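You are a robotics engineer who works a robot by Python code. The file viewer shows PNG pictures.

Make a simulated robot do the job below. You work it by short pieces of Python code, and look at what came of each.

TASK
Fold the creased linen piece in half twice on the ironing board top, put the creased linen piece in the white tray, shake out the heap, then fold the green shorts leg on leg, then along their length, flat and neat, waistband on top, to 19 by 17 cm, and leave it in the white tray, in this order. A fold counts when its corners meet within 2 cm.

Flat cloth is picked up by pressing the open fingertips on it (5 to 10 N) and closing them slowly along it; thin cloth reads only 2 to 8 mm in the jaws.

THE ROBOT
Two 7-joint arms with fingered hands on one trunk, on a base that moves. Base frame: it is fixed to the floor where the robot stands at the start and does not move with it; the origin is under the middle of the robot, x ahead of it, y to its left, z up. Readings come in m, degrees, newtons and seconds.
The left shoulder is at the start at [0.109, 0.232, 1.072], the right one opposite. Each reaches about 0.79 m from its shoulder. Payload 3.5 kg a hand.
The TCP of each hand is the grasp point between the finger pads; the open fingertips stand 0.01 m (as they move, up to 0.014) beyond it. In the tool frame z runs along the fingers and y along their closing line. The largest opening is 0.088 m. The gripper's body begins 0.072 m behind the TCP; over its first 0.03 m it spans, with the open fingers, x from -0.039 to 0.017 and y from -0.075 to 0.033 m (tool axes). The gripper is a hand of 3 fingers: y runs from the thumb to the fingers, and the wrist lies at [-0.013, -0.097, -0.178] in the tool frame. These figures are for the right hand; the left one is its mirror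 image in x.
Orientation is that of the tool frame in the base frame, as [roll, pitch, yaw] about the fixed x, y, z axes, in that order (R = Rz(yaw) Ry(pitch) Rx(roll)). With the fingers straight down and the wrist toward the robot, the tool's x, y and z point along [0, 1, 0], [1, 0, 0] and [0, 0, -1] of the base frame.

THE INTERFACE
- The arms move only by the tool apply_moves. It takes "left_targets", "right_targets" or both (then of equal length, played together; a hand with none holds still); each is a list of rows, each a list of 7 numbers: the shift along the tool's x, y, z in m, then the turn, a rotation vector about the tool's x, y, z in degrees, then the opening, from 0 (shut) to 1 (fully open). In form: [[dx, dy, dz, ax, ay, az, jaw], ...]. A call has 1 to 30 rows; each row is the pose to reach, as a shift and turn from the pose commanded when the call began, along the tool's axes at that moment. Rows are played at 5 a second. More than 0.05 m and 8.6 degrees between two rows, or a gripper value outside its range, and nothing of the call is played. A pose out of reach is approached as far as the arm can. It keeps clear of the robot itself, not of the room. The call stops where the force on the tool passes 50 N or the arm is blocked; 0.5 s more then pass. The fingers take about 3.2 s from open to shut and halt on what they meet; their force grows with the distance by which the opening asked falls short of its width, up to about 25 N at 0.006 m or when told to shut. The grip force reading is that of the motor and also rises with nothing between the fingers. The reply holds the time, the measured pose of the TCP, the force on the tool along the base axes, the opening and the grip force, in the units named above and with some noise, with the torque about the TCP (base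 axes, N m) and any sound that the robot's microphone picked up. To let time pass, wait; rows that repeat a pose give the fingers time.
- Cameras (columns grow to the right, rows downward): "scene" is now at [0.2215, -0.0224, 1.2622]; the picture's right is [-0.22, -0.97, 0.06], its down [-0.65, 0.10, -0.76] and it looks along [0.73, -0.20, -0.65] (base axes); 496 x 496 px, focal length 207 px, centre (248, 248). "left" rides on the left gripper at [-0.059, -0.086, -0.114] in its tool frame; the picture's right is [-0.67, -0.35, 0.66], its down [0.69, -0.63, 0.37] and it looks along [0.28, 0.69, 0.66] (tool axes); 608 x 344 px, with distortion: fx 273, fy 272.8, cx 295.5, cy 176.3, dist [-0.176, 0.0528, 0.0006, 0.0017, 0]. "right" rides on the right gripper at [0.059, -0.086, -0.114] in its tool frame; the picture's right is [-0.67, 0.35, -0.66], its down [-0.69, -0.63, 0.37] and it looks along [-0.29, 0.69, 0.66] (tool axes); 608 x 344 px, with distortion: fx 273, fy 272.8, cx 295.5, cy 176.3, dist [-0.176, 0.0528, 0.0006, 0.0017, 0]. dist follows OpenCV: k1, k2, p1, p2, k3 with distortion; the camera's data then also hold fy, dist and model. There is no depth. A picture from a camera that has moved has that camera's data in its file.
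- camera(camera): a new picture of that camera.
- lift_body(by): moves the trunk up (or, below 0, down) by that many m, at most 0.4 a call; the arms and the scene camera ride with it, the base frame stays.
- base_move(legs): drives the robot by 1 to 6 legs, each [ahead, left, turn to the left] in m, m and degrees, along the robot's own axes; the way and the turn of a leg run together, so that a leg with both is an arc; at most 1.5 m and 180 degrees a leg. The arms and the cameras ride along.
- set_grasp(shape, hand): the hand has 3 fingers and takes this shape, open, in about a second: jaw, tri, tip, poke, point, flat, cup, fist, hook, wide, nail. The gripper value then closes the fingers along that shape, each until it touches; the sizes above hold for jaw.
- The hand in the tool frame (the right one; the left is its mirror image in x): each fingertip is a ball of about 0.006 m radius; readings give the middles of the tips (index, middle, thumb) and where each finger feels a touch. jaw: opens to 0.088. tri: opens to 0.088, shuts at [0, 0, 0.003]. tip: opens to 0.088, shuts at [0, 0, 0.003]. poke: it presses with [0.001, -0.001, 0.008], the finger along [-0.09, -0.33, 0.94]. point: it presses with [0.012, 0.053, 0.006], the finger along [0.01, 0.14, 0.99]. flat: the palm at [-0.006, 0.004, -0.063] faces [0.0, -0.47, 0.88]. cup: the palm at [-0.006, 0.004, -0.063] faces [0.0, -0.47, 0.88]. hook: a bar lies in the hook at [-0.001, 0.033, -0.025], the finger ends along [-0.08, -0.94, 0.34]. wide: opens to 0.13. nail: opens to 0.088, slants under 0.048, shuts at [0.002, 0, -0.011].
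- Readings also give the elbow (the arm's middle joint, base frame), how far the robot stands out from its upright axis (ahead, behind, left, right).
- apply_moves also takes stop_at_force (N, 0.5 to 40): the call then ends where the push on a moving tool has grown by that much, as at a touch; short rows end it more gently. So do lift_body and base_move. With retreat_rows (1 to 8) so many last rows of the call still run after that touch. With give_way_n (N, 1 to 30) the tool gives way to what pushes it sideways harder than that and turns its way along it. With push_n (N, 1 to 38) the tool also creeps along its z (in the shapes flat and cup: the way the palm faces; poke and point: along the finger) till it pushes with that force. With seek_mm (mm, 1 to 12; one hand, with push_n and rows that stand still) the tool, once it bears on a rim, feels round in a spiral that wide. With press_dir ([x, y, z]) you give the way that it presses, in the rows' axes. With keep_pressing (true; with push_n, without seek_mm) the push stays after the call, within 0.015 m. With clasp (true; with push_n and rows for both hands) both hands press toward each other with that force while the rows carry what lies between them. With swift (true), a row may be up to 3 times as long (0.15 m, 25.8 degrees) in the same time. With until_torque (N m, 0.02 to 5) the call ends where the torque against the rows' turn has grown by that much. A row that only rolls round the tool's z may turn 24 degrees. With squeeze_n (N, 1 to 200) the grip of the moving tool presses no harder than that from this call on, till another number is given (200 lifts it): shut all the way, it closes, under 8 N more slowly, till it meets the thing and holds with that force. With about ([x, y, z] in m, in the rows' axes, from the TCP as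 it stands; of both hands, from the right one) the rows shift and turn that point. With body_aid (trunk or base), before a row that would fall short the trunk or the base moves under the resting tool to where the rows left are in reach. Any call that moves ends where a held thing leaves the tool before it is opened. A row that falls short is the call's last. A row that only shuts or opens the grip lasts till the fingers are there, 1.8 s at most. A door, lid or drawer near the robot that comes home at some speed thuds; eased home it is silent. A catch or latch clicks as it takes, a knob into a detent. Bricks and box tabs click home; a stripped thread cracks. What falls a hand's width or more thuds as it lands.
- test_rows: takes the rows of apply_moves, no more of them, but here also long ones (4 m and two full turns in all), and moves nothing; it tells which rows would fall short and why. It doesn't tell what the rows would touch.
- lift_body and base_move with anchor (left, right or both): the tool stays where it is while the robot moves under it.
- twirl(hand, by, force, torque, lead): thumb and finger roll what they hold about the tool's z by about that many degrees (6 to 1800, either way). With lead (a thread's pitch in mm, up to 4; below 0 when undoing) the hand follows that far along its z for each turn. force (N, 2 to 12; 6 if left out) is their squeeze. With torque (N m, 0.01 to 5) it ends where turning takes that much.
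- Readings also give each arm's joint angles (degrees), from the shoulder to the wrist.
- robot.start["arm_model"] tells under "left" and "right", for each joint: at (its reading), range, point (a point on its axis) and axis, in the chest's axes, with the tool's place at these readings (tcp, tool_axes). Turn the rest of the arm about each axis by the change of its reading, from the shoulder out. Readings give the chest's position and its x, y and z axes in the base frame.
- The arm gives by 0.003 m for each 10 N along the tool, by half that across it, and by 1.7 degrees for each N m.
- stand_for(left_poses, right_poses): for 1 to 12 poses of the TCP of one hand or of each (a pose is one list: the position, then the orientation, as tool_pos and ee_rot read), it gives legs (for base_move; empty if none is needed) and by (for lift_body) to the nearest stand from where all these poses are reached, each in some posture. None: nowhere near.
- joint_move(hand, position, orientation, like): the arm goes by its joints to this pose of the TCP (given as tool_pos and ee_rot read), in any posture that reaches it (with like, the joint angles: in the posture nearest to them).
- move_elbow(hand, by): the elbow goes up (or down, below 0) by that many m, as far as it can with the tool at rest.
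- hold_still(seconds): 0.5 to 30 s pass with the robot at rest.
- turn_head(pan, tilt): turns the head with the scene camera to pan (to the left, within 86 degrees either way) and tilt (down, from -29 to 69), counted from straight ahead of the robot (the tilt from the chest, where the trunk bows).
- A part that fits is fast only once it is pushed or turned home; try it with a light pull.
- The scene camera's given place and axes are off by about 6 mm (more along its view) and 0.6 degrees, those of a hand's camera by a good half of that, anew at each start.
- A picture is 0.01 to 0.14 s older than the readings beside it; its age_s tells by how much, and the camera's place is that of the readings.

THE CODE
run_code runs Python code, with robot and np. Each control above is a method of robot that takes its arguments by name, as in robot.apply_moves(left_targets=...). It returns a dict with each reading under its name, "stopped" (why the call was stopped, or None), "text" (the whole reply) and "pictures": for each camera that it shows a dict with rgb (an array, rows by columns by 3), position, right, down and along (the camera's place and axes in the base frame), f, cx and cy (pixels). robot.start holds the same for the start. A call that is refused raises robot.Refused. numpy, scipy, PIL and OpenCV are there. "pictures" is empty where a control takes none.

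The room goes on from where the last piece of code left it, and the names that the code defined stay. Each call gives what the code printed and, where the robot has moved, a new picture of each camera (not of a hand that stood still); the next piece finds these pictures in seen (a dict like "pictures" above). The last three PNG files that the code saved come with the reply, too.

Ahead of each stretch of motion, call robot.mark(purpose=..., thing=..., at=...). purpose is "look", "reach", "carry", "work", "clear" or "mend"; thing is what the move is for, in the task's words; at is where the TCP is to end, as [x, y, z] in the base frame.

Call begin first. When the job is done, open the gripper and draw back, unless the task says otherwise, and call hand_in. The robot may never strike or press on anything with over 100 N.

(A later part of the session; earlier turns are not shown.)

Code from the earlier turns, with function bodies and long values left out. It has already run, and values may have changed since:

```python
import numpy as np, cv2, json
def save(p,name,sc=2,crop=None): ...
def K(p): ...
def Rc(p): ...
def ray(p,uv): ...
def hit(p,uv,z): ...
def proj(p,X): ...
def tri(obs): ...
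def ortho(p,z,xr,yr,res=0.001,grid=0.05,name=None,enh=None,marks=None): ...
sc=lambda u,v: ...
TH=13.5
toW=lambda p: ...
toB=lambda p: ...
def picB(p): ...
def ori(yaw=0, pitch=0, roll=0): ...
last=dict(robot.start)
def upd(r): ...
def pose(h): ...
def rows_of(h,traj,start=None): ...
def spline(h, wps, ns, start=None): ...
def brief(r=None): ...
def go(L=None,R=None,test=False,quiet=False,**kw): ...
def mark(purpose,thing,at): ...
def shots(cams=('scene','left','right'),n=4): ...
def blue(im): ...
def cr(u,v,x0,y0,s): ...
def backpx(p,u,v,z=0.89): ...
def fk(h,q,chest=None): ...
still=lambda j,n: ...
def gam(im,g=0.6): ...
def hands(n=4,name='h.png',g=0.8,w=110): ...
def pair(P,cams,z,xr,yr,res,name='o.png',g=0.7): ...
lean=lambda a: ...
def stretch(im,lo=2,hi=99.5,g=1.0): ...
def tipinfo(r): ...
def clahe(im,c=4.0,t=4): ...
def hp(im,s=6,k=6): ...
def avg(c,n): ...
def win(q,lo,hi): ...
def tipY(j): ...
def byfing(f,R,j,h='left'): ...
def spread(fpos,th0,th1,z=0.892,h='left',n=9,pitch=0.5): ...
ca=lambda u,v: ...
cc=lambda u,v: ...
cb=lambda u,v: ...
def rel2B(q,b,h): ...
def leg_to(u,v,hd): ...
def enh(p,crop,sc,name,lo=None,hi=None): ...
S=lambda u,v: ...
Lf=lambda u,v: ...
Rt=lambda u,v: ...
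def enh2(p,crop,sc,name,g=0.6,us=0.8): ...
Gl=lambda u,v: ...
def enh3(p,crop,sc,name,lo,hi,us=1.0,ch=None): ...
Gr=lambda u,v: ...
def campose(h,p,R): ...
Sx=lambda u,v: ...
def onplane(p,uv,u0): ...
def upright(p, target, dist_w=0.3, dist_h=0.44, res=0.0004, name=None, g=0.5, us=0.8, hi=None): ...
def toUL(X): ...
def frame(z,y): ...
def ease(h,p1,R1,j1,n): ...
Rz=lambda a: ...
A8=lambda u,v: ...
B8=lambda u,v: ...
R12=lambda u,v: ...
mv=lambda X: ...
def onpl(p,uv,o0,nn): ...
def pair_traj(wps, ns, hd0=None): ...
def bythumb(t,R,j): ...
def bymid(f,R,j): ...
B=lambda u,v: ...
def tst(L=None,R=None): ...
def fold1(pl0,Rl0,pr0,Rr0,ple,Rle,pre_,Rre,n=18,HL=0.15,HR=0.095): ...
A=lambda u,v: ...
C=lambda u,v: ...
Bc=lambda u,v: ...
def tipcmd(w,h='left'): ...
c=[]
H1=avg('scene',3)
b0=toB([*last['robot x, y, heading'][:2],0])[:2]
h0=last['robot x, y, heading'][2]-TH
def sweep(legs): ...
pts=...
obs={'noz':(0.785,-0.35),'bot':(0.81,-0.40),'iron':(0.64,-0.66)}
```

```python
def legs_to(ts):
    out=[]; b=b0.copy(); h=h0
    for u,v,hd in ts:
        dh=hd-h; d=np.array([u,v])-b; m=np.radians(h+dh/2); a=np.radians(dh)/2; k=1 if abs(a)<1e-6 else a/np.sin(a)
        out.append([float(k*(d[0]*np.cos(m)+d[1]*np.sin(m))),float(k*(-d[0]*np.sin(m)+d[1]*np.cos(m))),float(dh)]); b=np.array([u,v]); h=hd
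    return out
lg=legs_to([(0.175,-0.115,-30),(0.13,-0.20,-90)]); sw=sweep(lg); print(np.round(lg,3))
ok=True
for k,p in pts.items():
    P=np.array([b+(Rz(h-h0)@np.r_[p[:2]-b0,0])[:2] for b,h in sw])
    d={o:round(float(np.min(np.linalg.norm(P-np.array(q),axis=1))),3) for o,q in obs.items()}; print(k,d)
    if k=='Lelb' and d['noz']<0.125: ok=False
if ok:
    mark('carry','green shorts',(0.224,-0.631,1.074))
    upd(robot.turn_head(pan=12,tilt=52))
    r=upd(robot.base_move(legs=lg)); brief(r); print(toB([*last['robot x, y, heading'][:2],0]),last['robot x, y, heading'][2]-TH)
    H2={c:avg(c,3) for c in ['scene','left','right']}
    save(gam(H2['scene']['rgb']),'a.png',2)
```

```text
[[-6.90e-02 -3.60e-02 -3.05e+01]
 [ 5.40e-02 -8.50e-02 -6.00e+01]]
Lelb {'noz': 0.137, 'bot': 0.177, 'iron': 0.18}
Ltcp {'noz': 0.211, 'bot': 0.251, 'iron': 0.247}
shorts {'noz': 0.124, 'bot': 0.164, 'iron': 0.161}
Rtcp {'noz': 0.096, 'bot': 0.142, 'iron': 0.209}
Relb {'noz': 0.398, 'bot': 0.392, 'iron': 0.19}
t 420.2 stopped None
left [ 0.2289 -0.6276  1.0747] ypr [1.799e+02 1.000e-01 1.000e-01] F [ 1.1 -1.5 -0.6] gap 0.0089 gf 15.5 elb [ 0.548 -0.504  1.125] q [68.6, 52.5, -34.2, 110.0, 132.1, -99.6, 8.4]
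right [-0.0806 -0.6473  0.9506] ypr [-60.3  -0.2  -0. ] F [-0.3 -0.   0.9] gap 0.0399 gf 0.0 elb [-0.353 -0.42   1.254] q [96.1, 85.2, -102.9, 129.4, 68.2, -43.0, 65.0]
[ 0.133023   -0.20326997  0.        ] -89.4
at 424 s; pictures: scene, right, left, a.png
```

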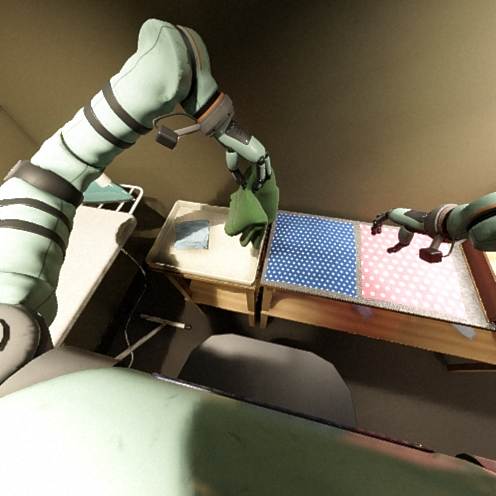

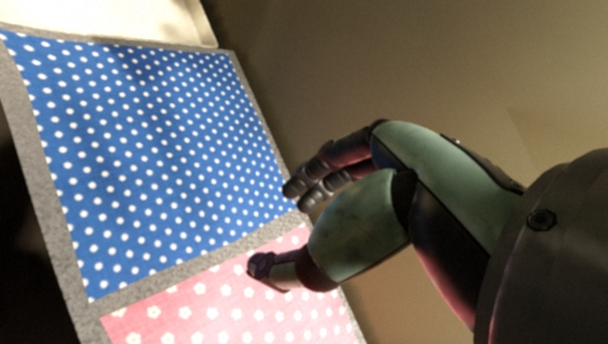

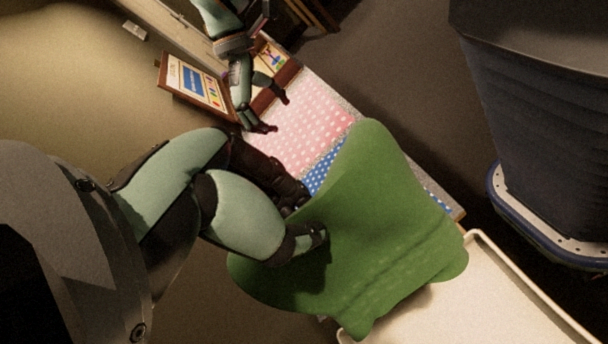

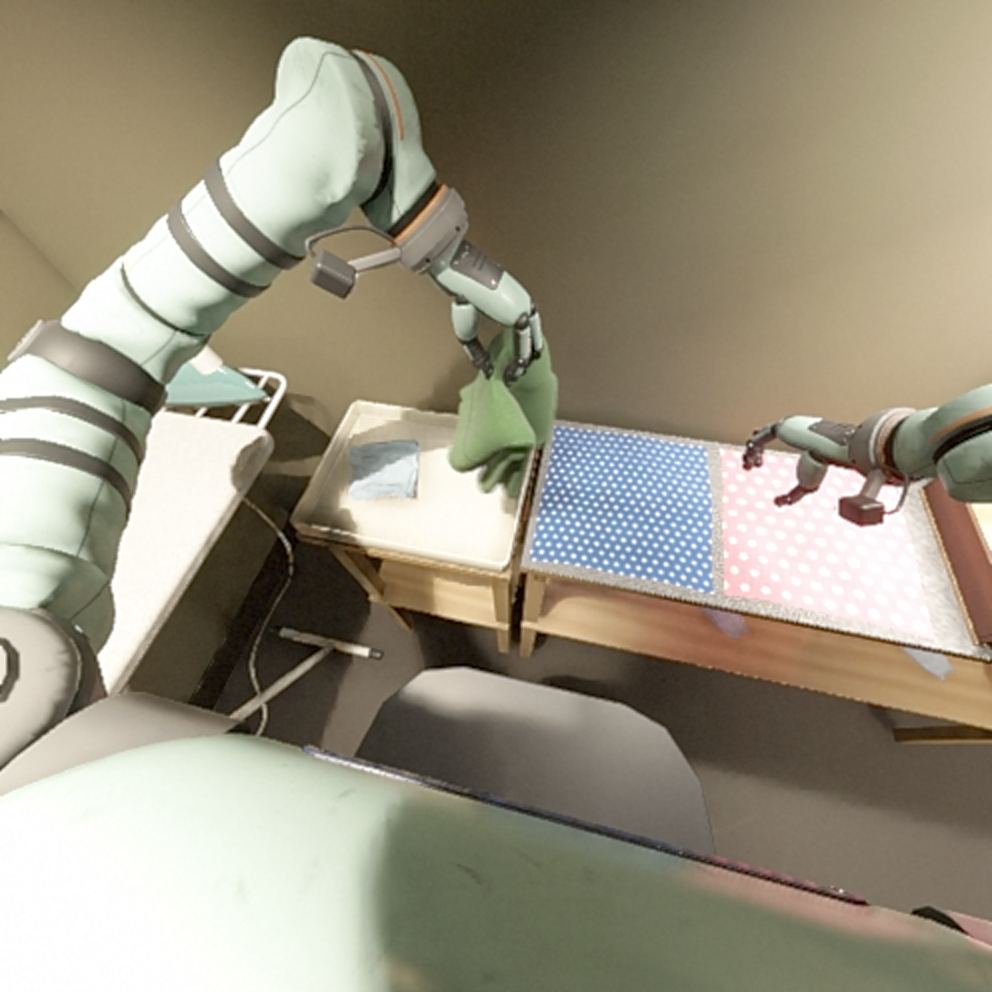

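```python
H2={c:avg(c,6) for c in ['scene','left','right']}
a=ortho(H2['scene'],0.75,(0.15,0.62),(-0.88,-0.52),res=0.0006,name=None)
b=ortho(H2['scene'],0.776,(0.15,0.62),(-0.88,-0.52),res=0.0006,name=None)
save(np.hstack([a,b]),'o.png',1)
a=ortho(H2['left'],0.776,(0.1,0.45),(-0.88,-0.52),res=0.0006,name=None,enh=gam)
b=ortho(H2['right'],0.776,(0.1,0.45),(-0.88,-0.52),res=0.0006,name=None,enh=gam)
save(np.hstack([a,b]),'o2.png',1)
save(gam(H2['scene']['rgb']),'s.png',9,(200,150,300,270))
```

```text
at 425 s; pictures: o.png, o2.png, s.png
```

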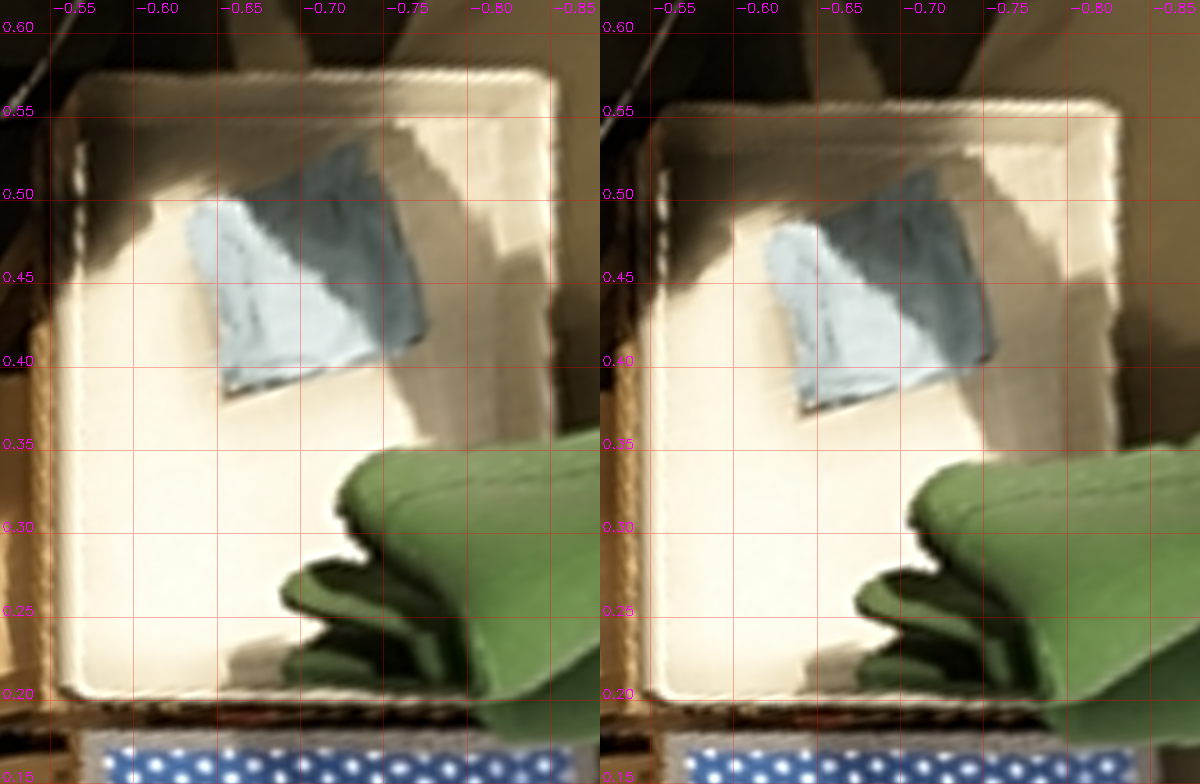

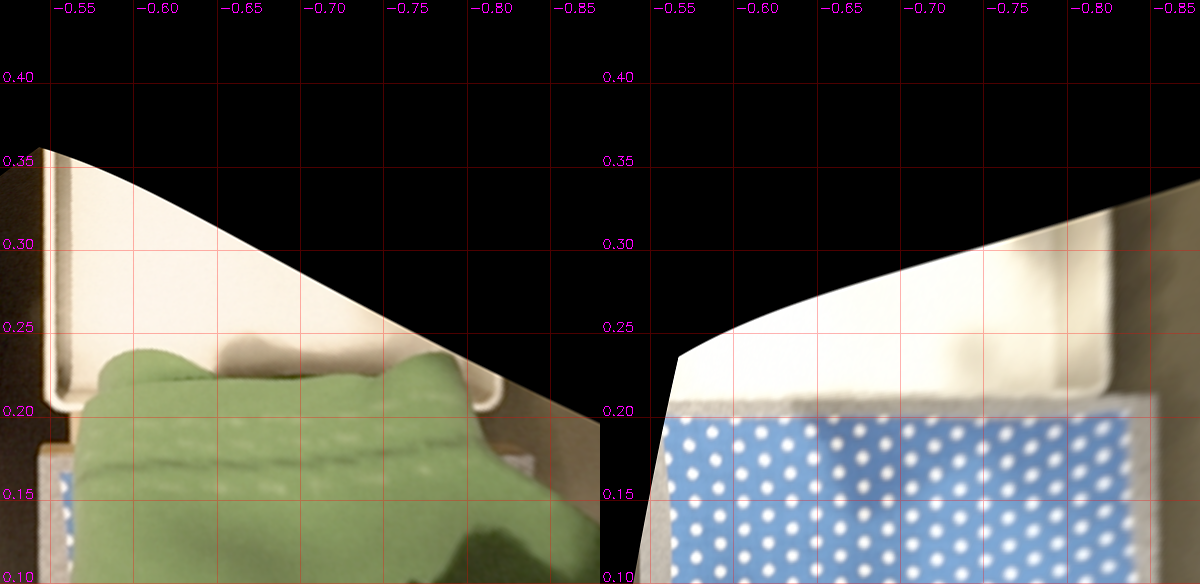

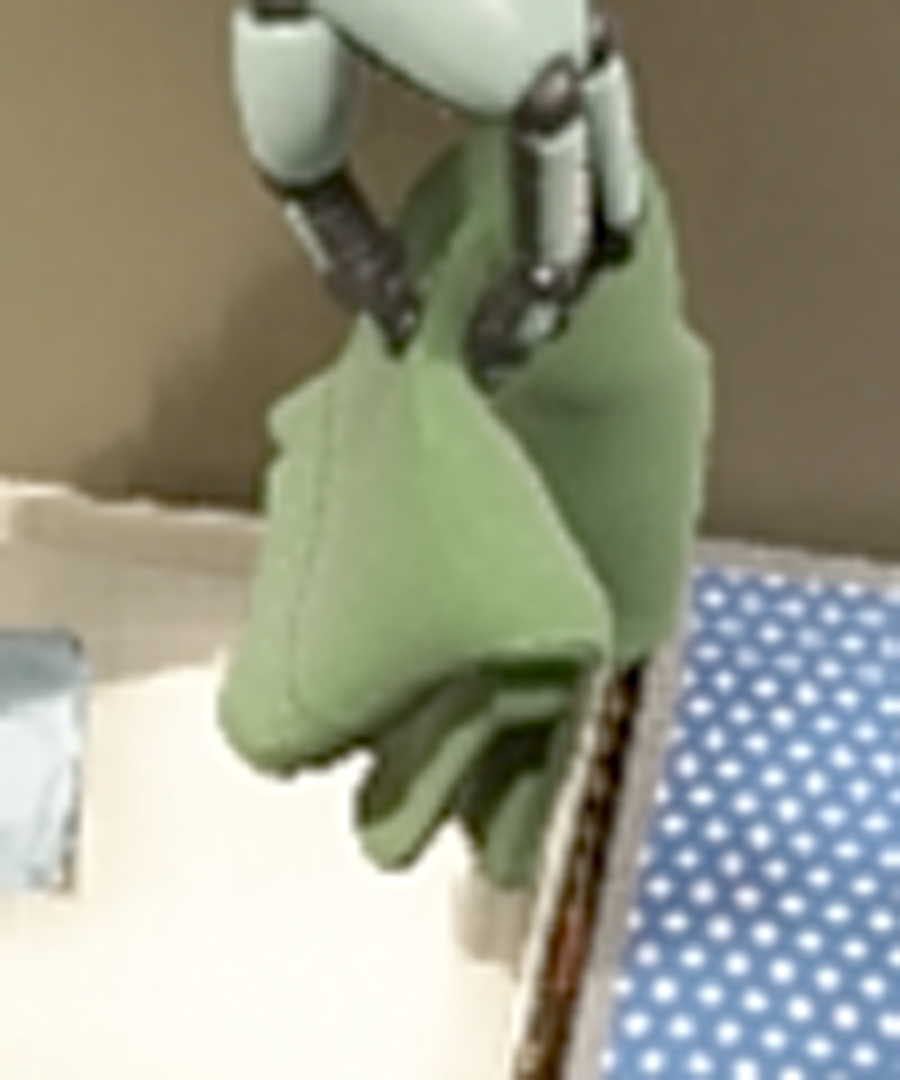

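```python
tr=spline('left',[((0.295,-0.675,1.02),ori(-180,-14,0),0),((0.328,-0.695,0.925),ori(-180,-32,0),0)],[6,8])
t=tst(tr); print(t)
if 'every row' in t:
    mark('carry','green shorts',tr[-1][0])
    r=go(tr)
    H3={c:avg(c,3) for c in ['scene','left']}
    save(gam(H3['scene']['rgb']),'s.png',7,(150,160,290,300))
    enh2(H3['left'],(220,60,580,344),2.5,'l.png')
    ortho(H3['scene'],0.775,(0.15,0.62),(-0.88,-0.52),res=0.0006,name='o.png')
```

```text
every row is in reach | 
t 428.0 stopped None
left [ 0.3294 -0.6951  0.9242] ypr [180.  -32.1  -0.2] F [-0.3 -1.7 -0.3] gap 0.0085 gf 16.9 elb [ 0.526 -0.51   1.098] q [66.8, 47.6, -51.7, 92.4, 115.8, -114.9, 1.1]
right [-0.0796 -0.6472  0.9508] ypr [-60.2  -0.3  -0.1] F [-0.1  0.2 -0.7] gap 0.0399 gf 0.0 elb [-0.353 -0.42   1.254] q [96.0, 85.1, -102.9, 129.3, 68.0, -43.0, 65.1]
at 430 s; pictures: scene, left, s.png, l.png, o.png
```

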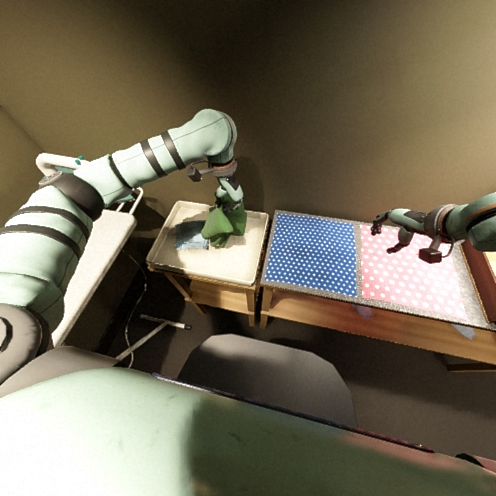

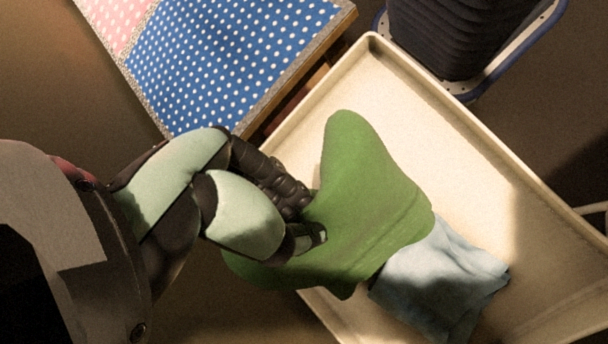

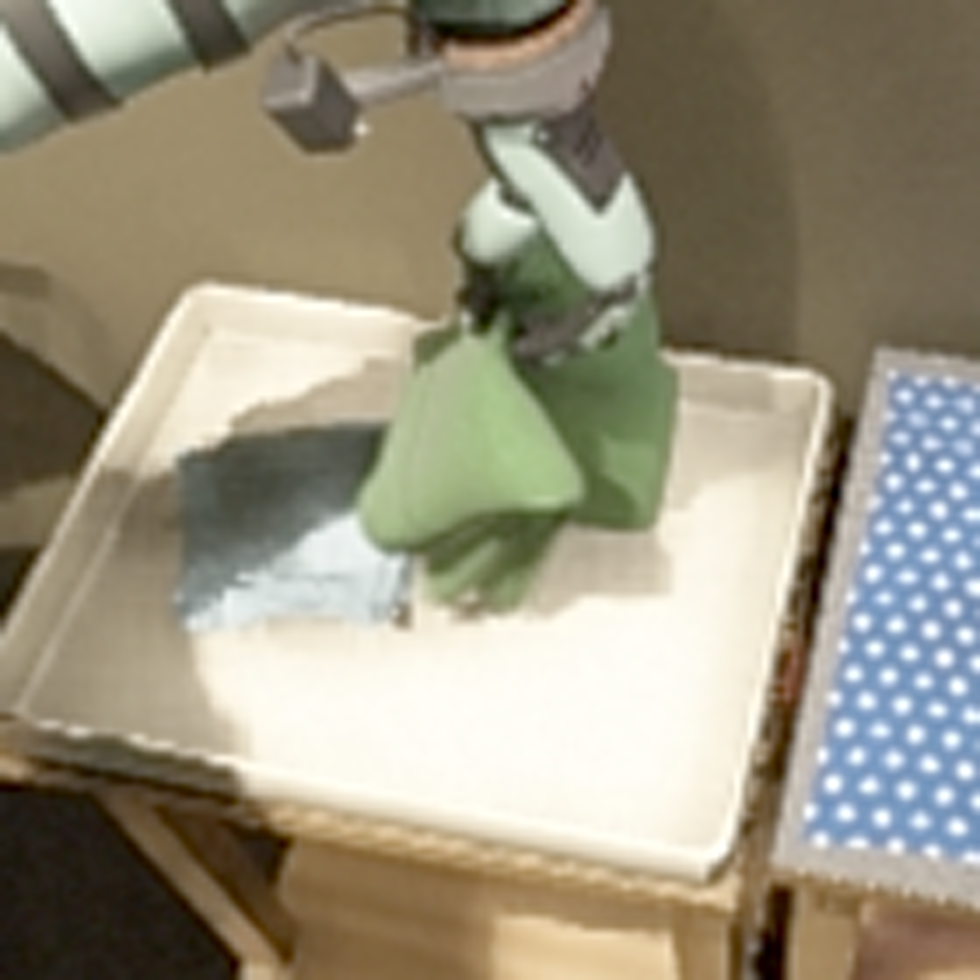

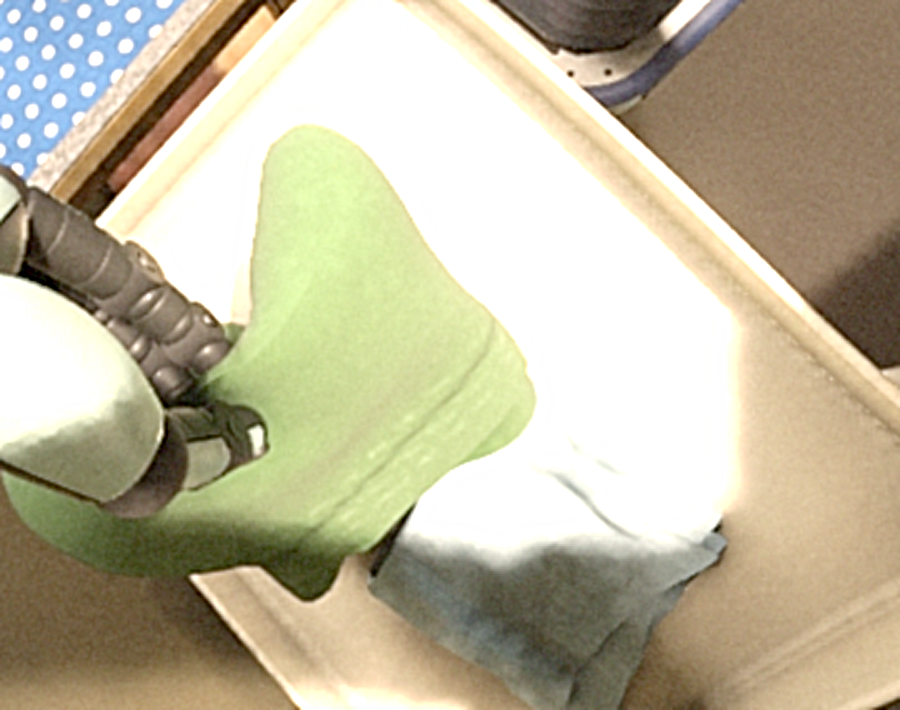

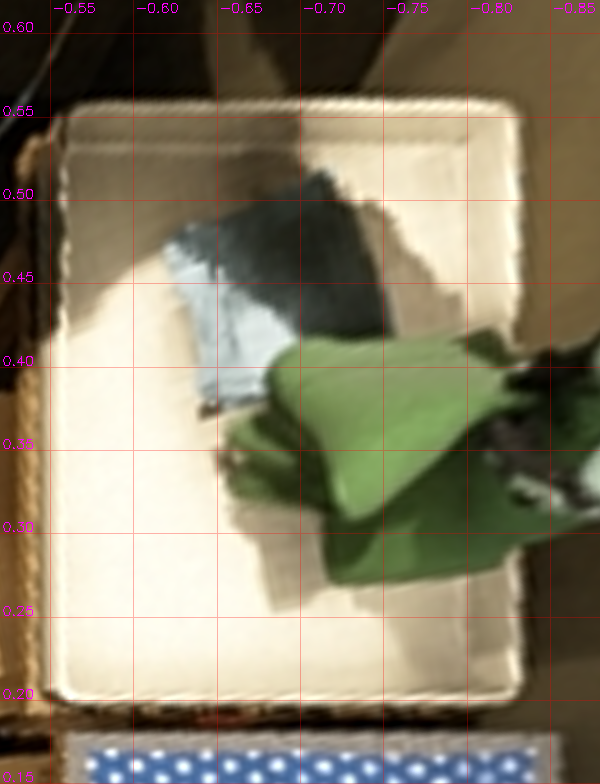

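```python
tr=spline('left',[((0.350,-0.745,0.918),ori(-175,-36,0),0),((0.340,-0.732,0.888),ori(-175,-38,0),0),((0.315,-0.705,0.856),ori(-175,-38,0),0)],[5,4,5])
t=tst(tr); print(t)
if 'every row' in t:
    mark('carry','green shorts',tr[-1][0])
    r=go(tr)
    H4={c:avg(c,4) for c in ['scene','left']}
    save(gam(H4['scene']['rgb']),'s.png',7,(150,160,290,300))
    save(gam(H4['left']['rgb']),'l.png',2.5,(220,20,580,344))
    ortho(H4['scene'],0.755,(0.15,0.62),(-0.88,-0.52),res=0.0006,name='o.png')
```

```text
every row is in reach | 
t 433.2 stopped None
left [ 0.3134 -0.7048  0.8568] ypr [-174.9  -37.7    0.4] F [-0.9 -1.  -0.9] gap 0.0085 gf 15.6 elb [ 0.491 -0.518  1.067] q [65.0, 39.1, -57.2, 83.6, 103.8, -110.8, 2.7]
right [-0.0799 -0.6472  0.9507] ypr [-60.3  -0.3  -0.1] F [-0.2  0.3  0.2] gap 0.0399 gf 0.1 elb [-0.353 -0.42   1.254] q [96.0, 85.1, -102.9, 129.3, 68.0, -42.9, 65.1]
at 434 s; pictures: scene, left, s.png, l.png, o.png
```

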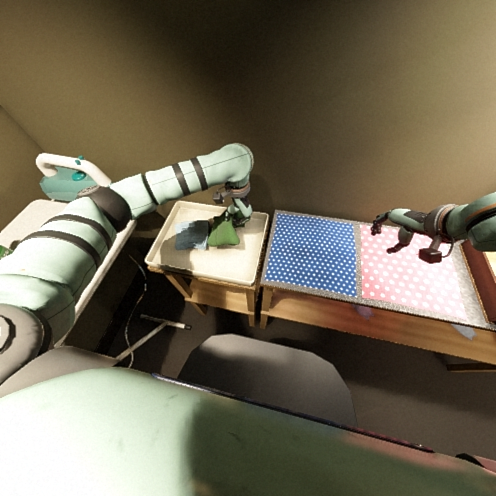

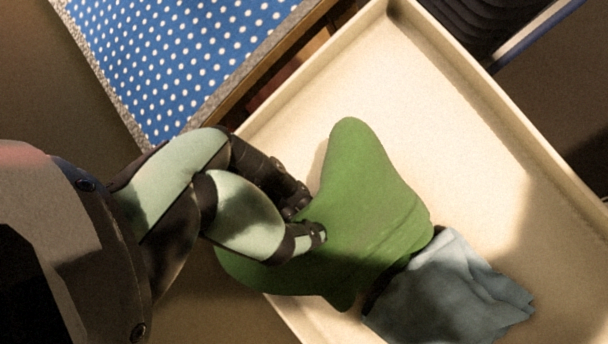

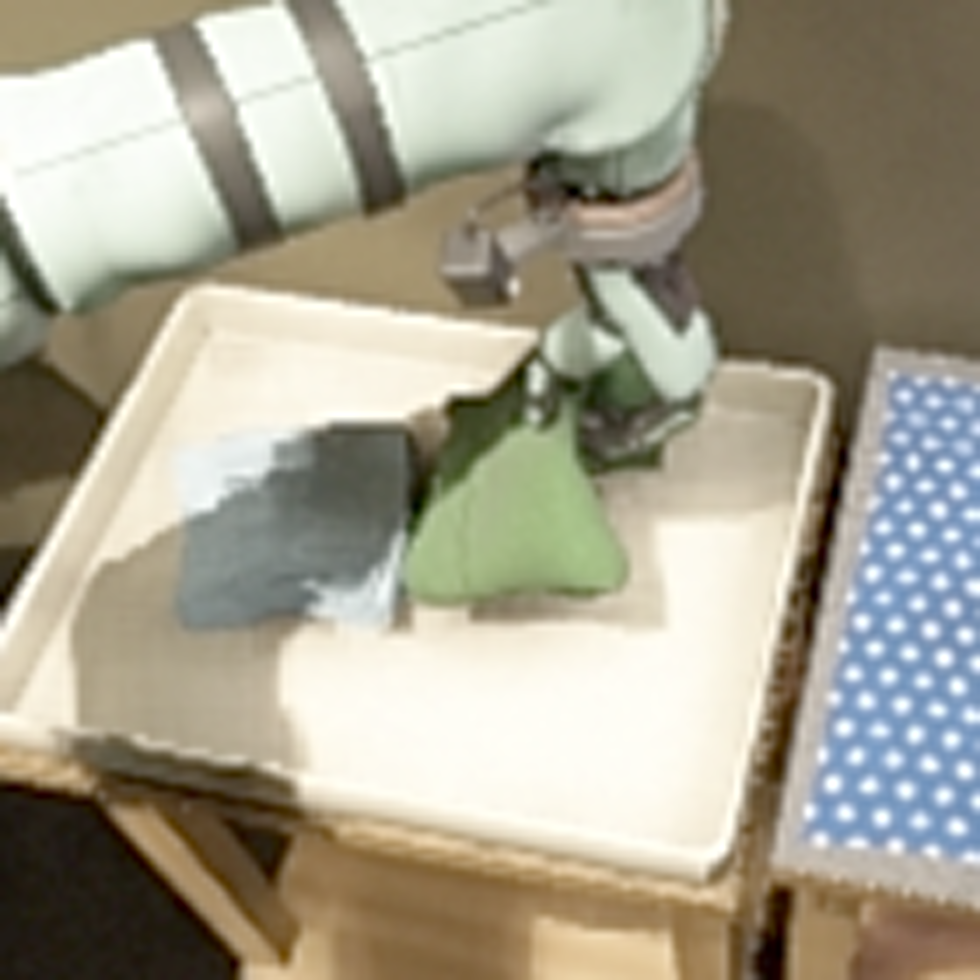

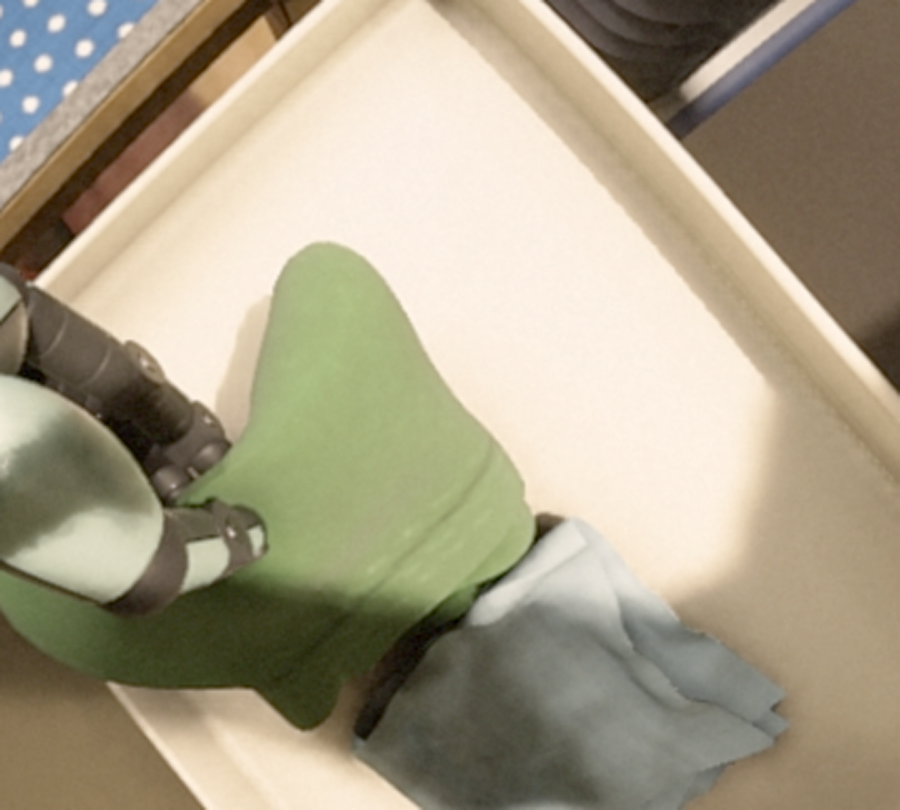

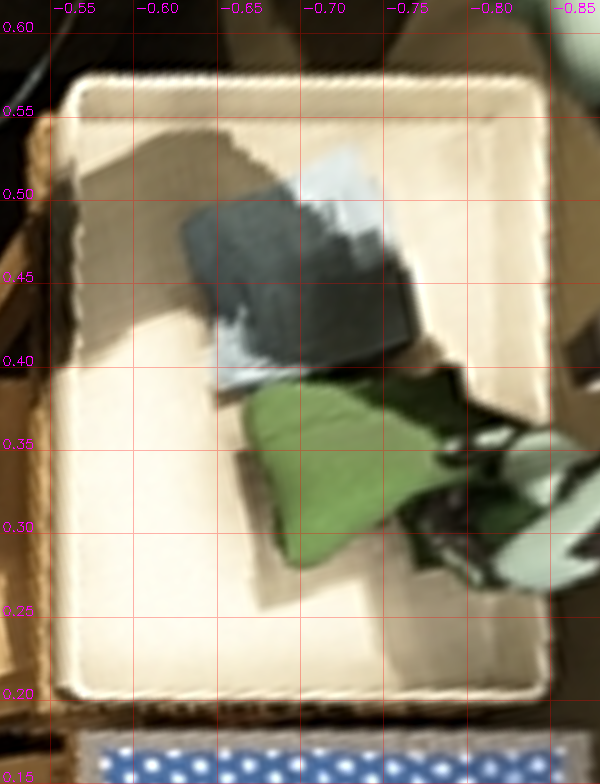

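```python
tr=spline('left',[((0.278,-0.685,0.838),ori(-175,-36,0),0),((0.248,-0.668,0.805),ori(-177,-28,0),0)],[5,6])
t=tst(tr); print(t)
if 'every row' in t:
    mark('carry','green shorts',tr[-1][0])
    r=go(tr)
    H5={c:avg(c,4) for c in ['scene','left','right']}
    save(gam(H5['scene']['rgb']),'s.png',7,(150,160,290,300))
    save(gam(H5['left']['rgb']),'l.png',2.5,(220,20,608,344))
    save(gam(H5['right']['rgb']),'r.png',4,(0,0,250,120))
```

```text
every row is in reach | 
t 436.3 stopped None
left [ 0.2488 -0.6675  0.8051] ypr [-177.1  -28.1   -0.5] F [-0.7 -2.8  0.3] gap 0.0085 gf 16.0 elb [ 0.477 -0.499  1.018] q [56.6, 33.4, -55.0, 87.7, 94.9, -100.8, 0.4]
right [-0.0799 -0.6472  0.9507] ypr [-60.3  -0.3  -0.1] F [0.  0.1 0.5] gap 0.0399 gf 0.1 elb [-0.353 -0.42   1.254] q [96.1, 85.1, -102.9, 129.3, 68.2, -43.0, 65.0]
at 436 s; pictures: scene, left, s.png, l.png, r.png
```

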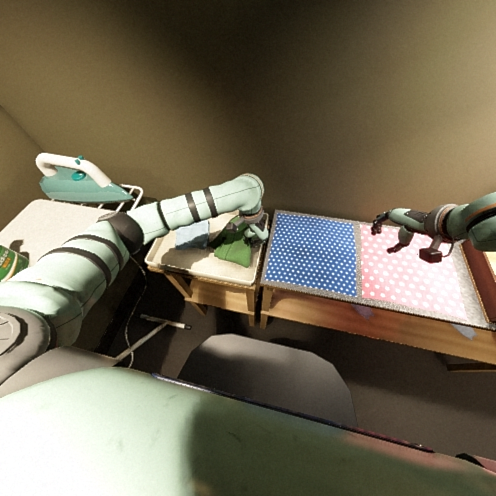

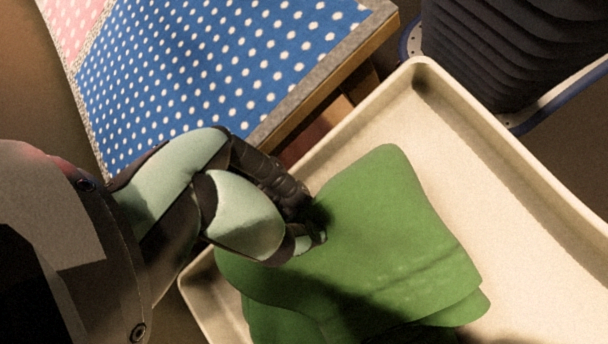

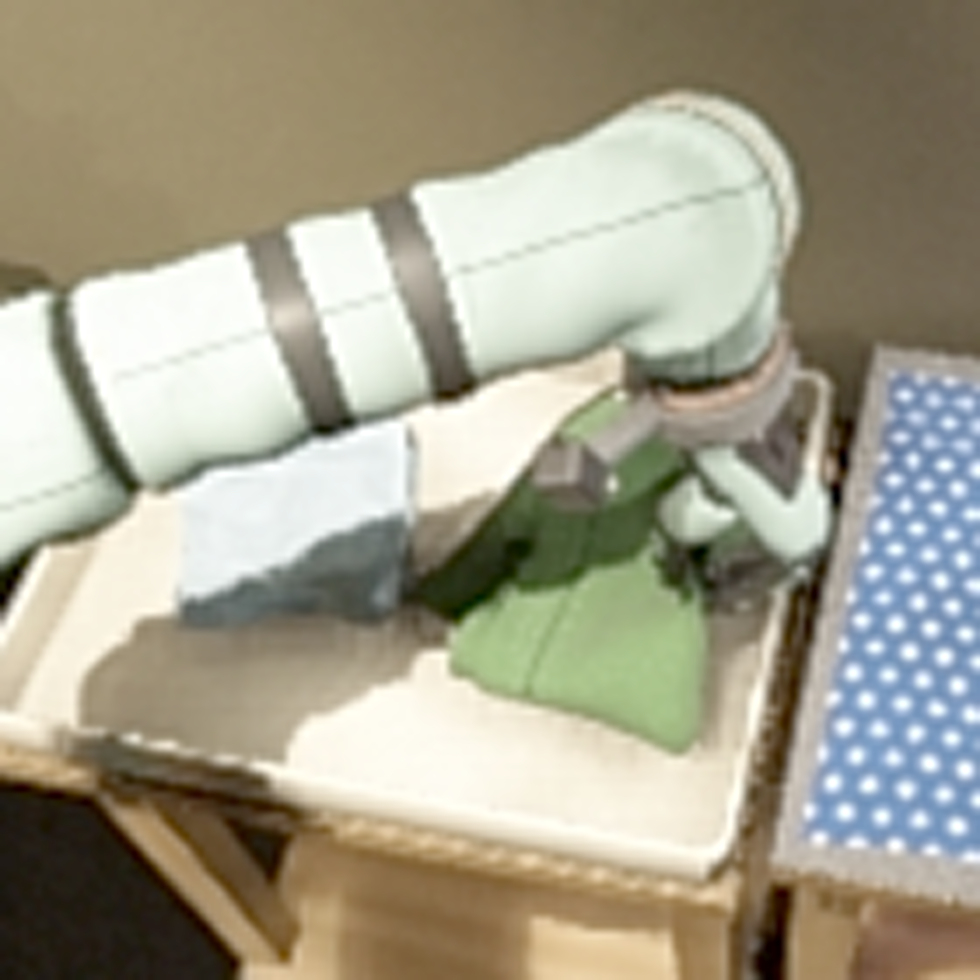

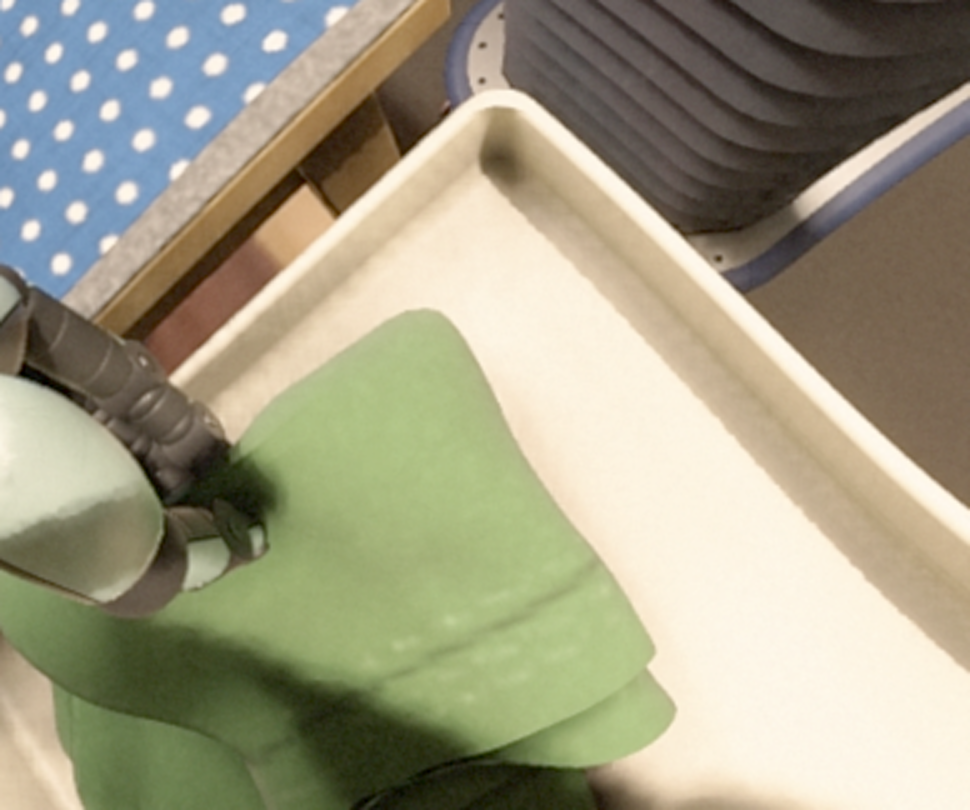

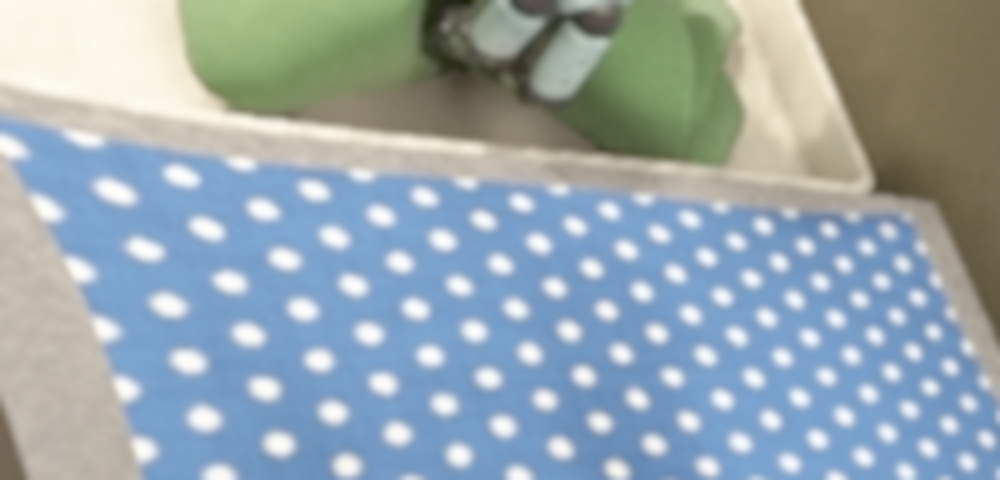

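```python
H5={c:avg(c,6) for c in ['scene','left','right']}
a=ortho(H5['scene'],0.755,(0.18,0.46),(-0.84,-0.54),res=0.0005,grid=0.02,enh=gam)
b=ortho(H5['left'],0.76,(0.18,0.46),(-0.84,-0.54),res=0.0005,grid=0.02,enh=gam)
save(np.hstack([a,b]),'o.png',1)
enh2(H5['scene'],(195,205,280,280),12,'s.png',0.55,1.0)
enh2(H5['left'],(200,200,520,344),3.5,'l.png',0.5,1.0)
```

```text
at 436 s; pictures: o.png, s.png, l.png
```

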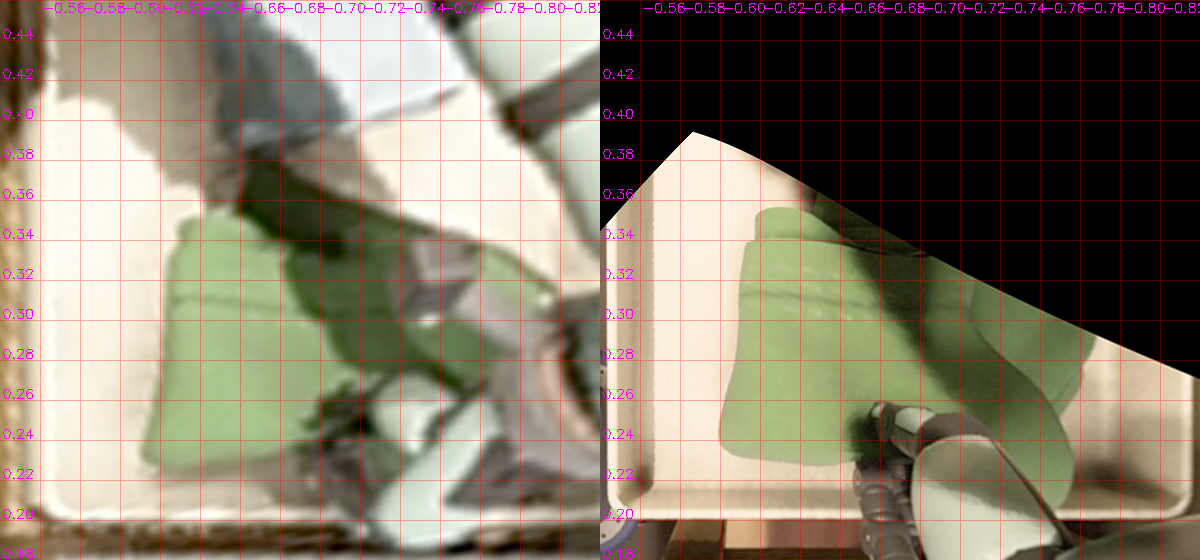

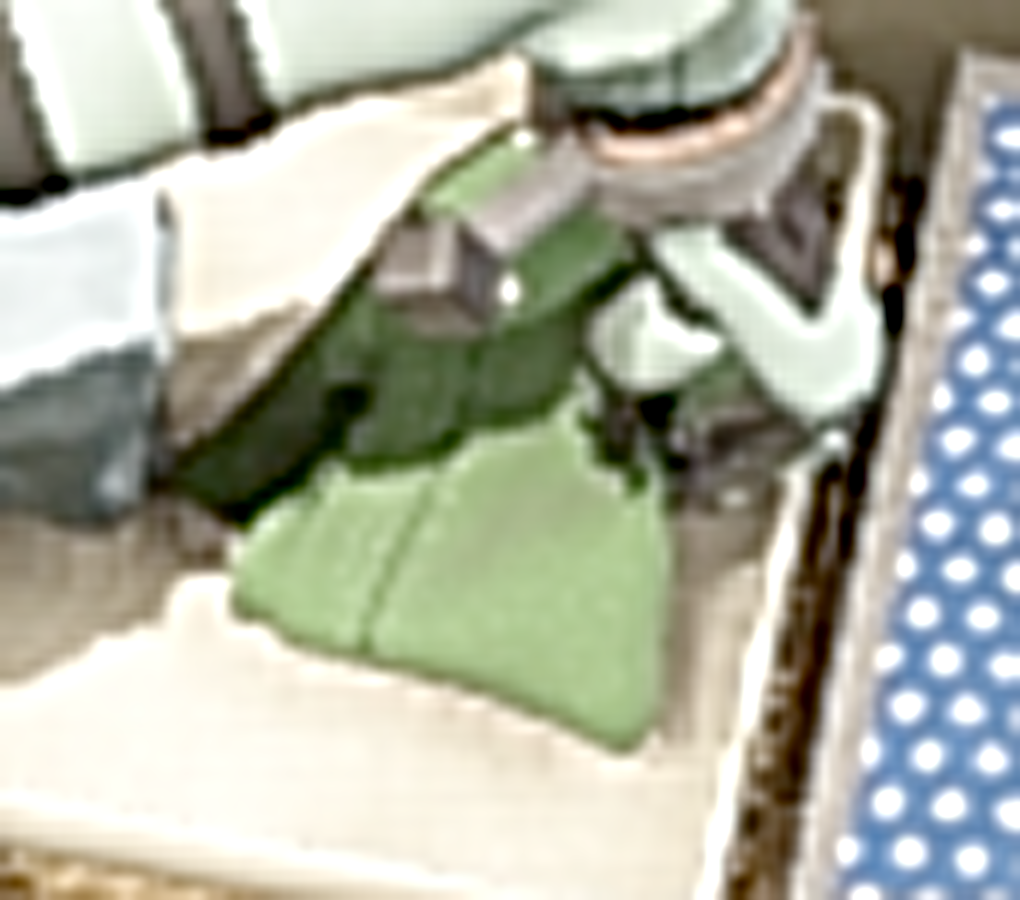

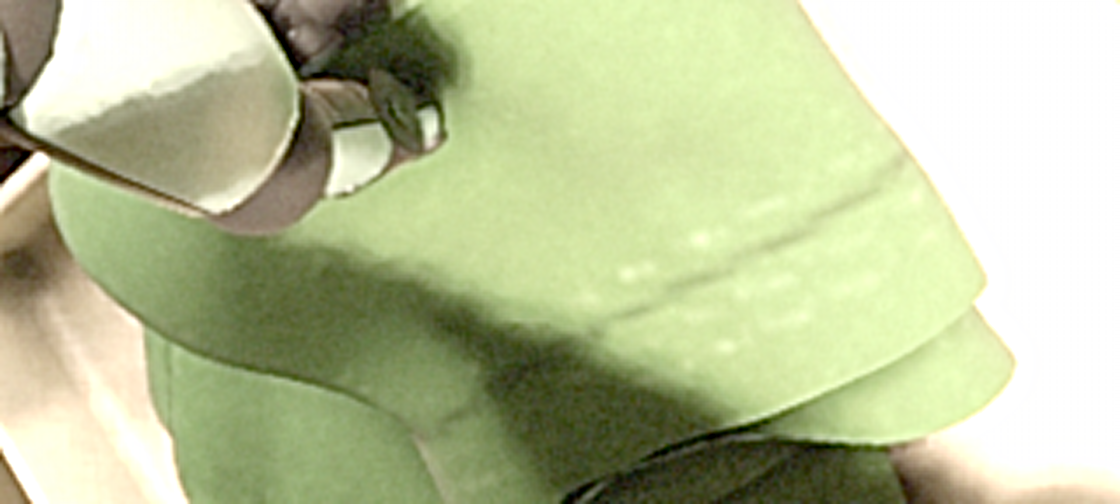

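```python
tr=ease('left',(0.250,-0.712,0.816),ori(-186,-30,0),0,8)
t=tst(tr); print(t)
if 'every row' in t:
    mark('carry','green shorts',tr[-1][0])
    r=go(tr)
    H6={c:avg(c,6) for c in ['scene','left']}
    a=ortho(H6['scene'],0.755,(0.18,0.46),(-0.84,-0.54),res=0.0005,grid=0.02,enh=gam)
    b=ortho(H6['left'],0.76,(0.18,0.46),(-0.84,-0.54),res=0.0005,grid=0.02,enh=gam)
    save(np.hstack([a,b]),'o.png',1)
    enh2(H6['scene'],(195,205,280,280),12,'s.png',0.55,1.0)
```

```text
every row is in reach | 
t 438.3 stopped None
left [ 0.2499 -0.7124  0.8158] ypr [174.2 -29.9   0.3] F [-1.2 -1.4  0. ] gap 0.0085 gf 15.7 elb [ 0.45  -0.518  1.033] q [61.9, 29.2, -54.3, 75.6, 97.2, -102.7, -14.0]
right [-0.0801 -0.6473  0.9507] ypr [-60.3  -0.3  -0.1] F [0.  0.2 0.5] gap 0.0399 gf 0.1 elb [-0.353 -0.42   1.254] q [96.1, 85.2, -102.9, 129.4, 68.1, -43.0, 65.0]
at 438 s; pictures: scene, left, o.png, s.png
```

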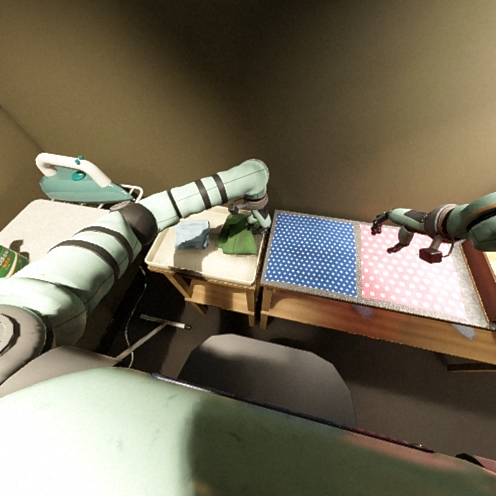

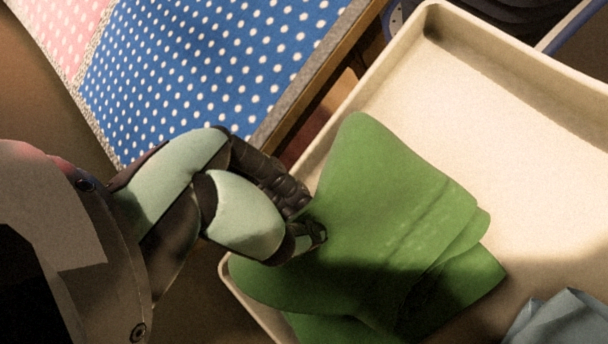

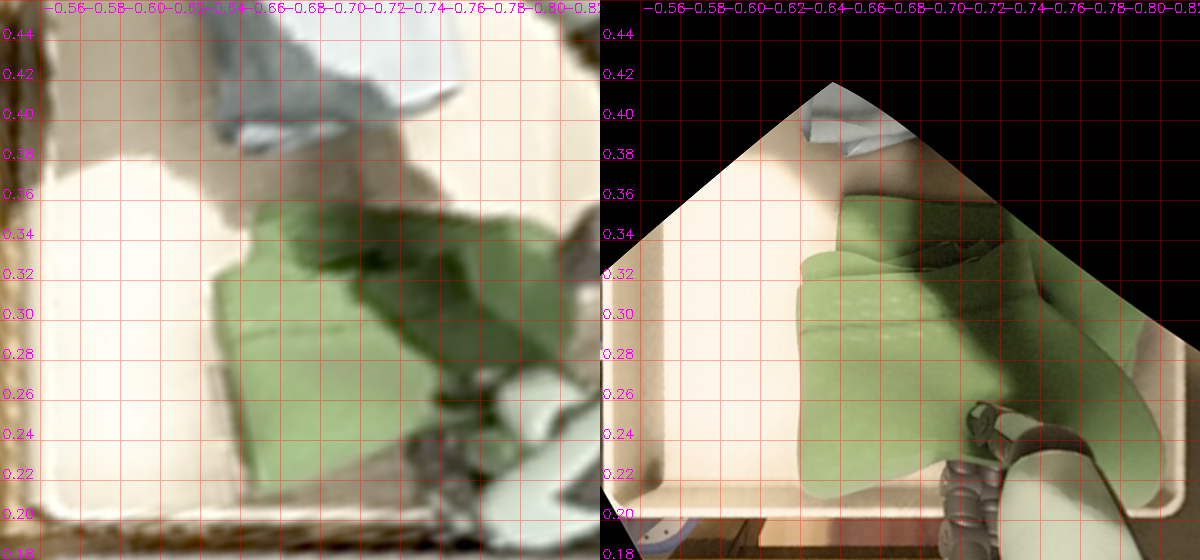

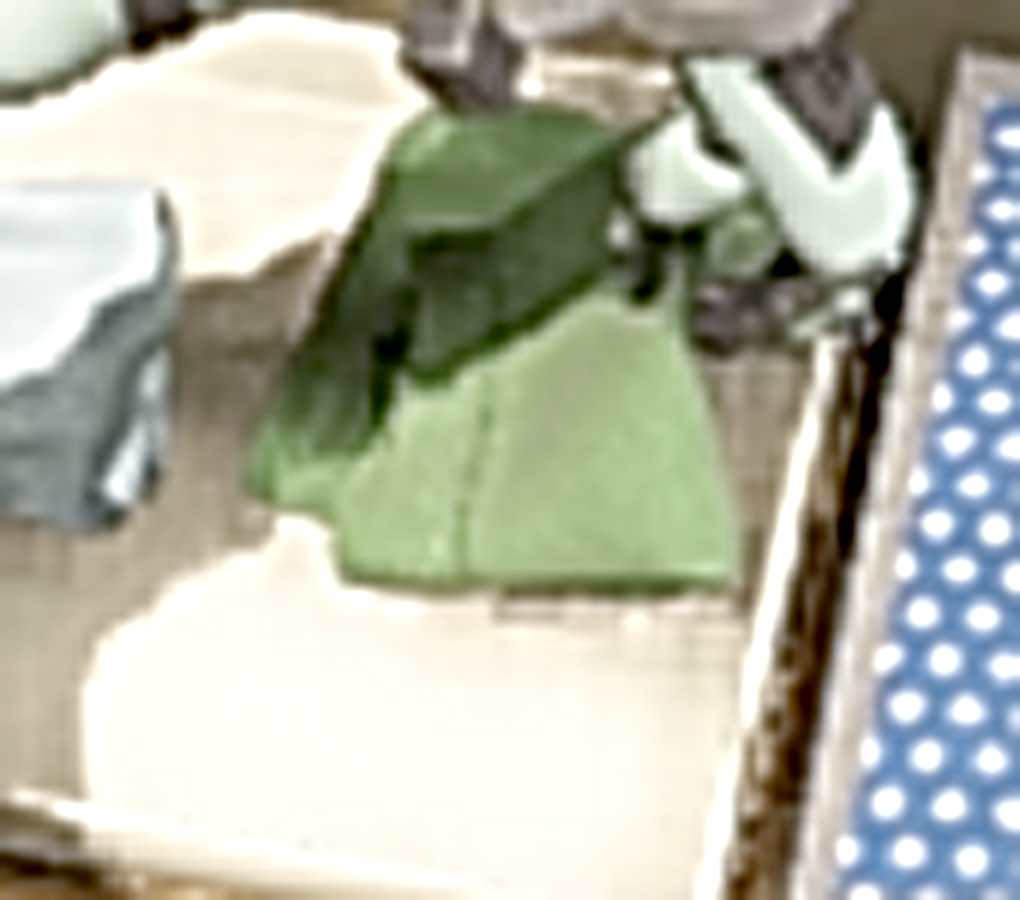

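```python
H6={c:avg(c,8) for c in ['scene','left','right']}
enh2(H6['left'],(210,90,530,344),3.3,'l.png',0.5,1.0)
enh2(H6['scene'],(205,205,275,265),15,'s.png',0.6,1.0)
enh2(H6['right'],(20,0,240,70),5,'r.png',0.6,1.0)
print(H6['scene']['position'],H6['left']['position'])
```

```text
[ 0.14968031 -0.32965044  1.3554    ] [ 0.27370163 -0.65437481  0.9567    ]
at 438 s; pictures: l.png, s.png, r.png
```

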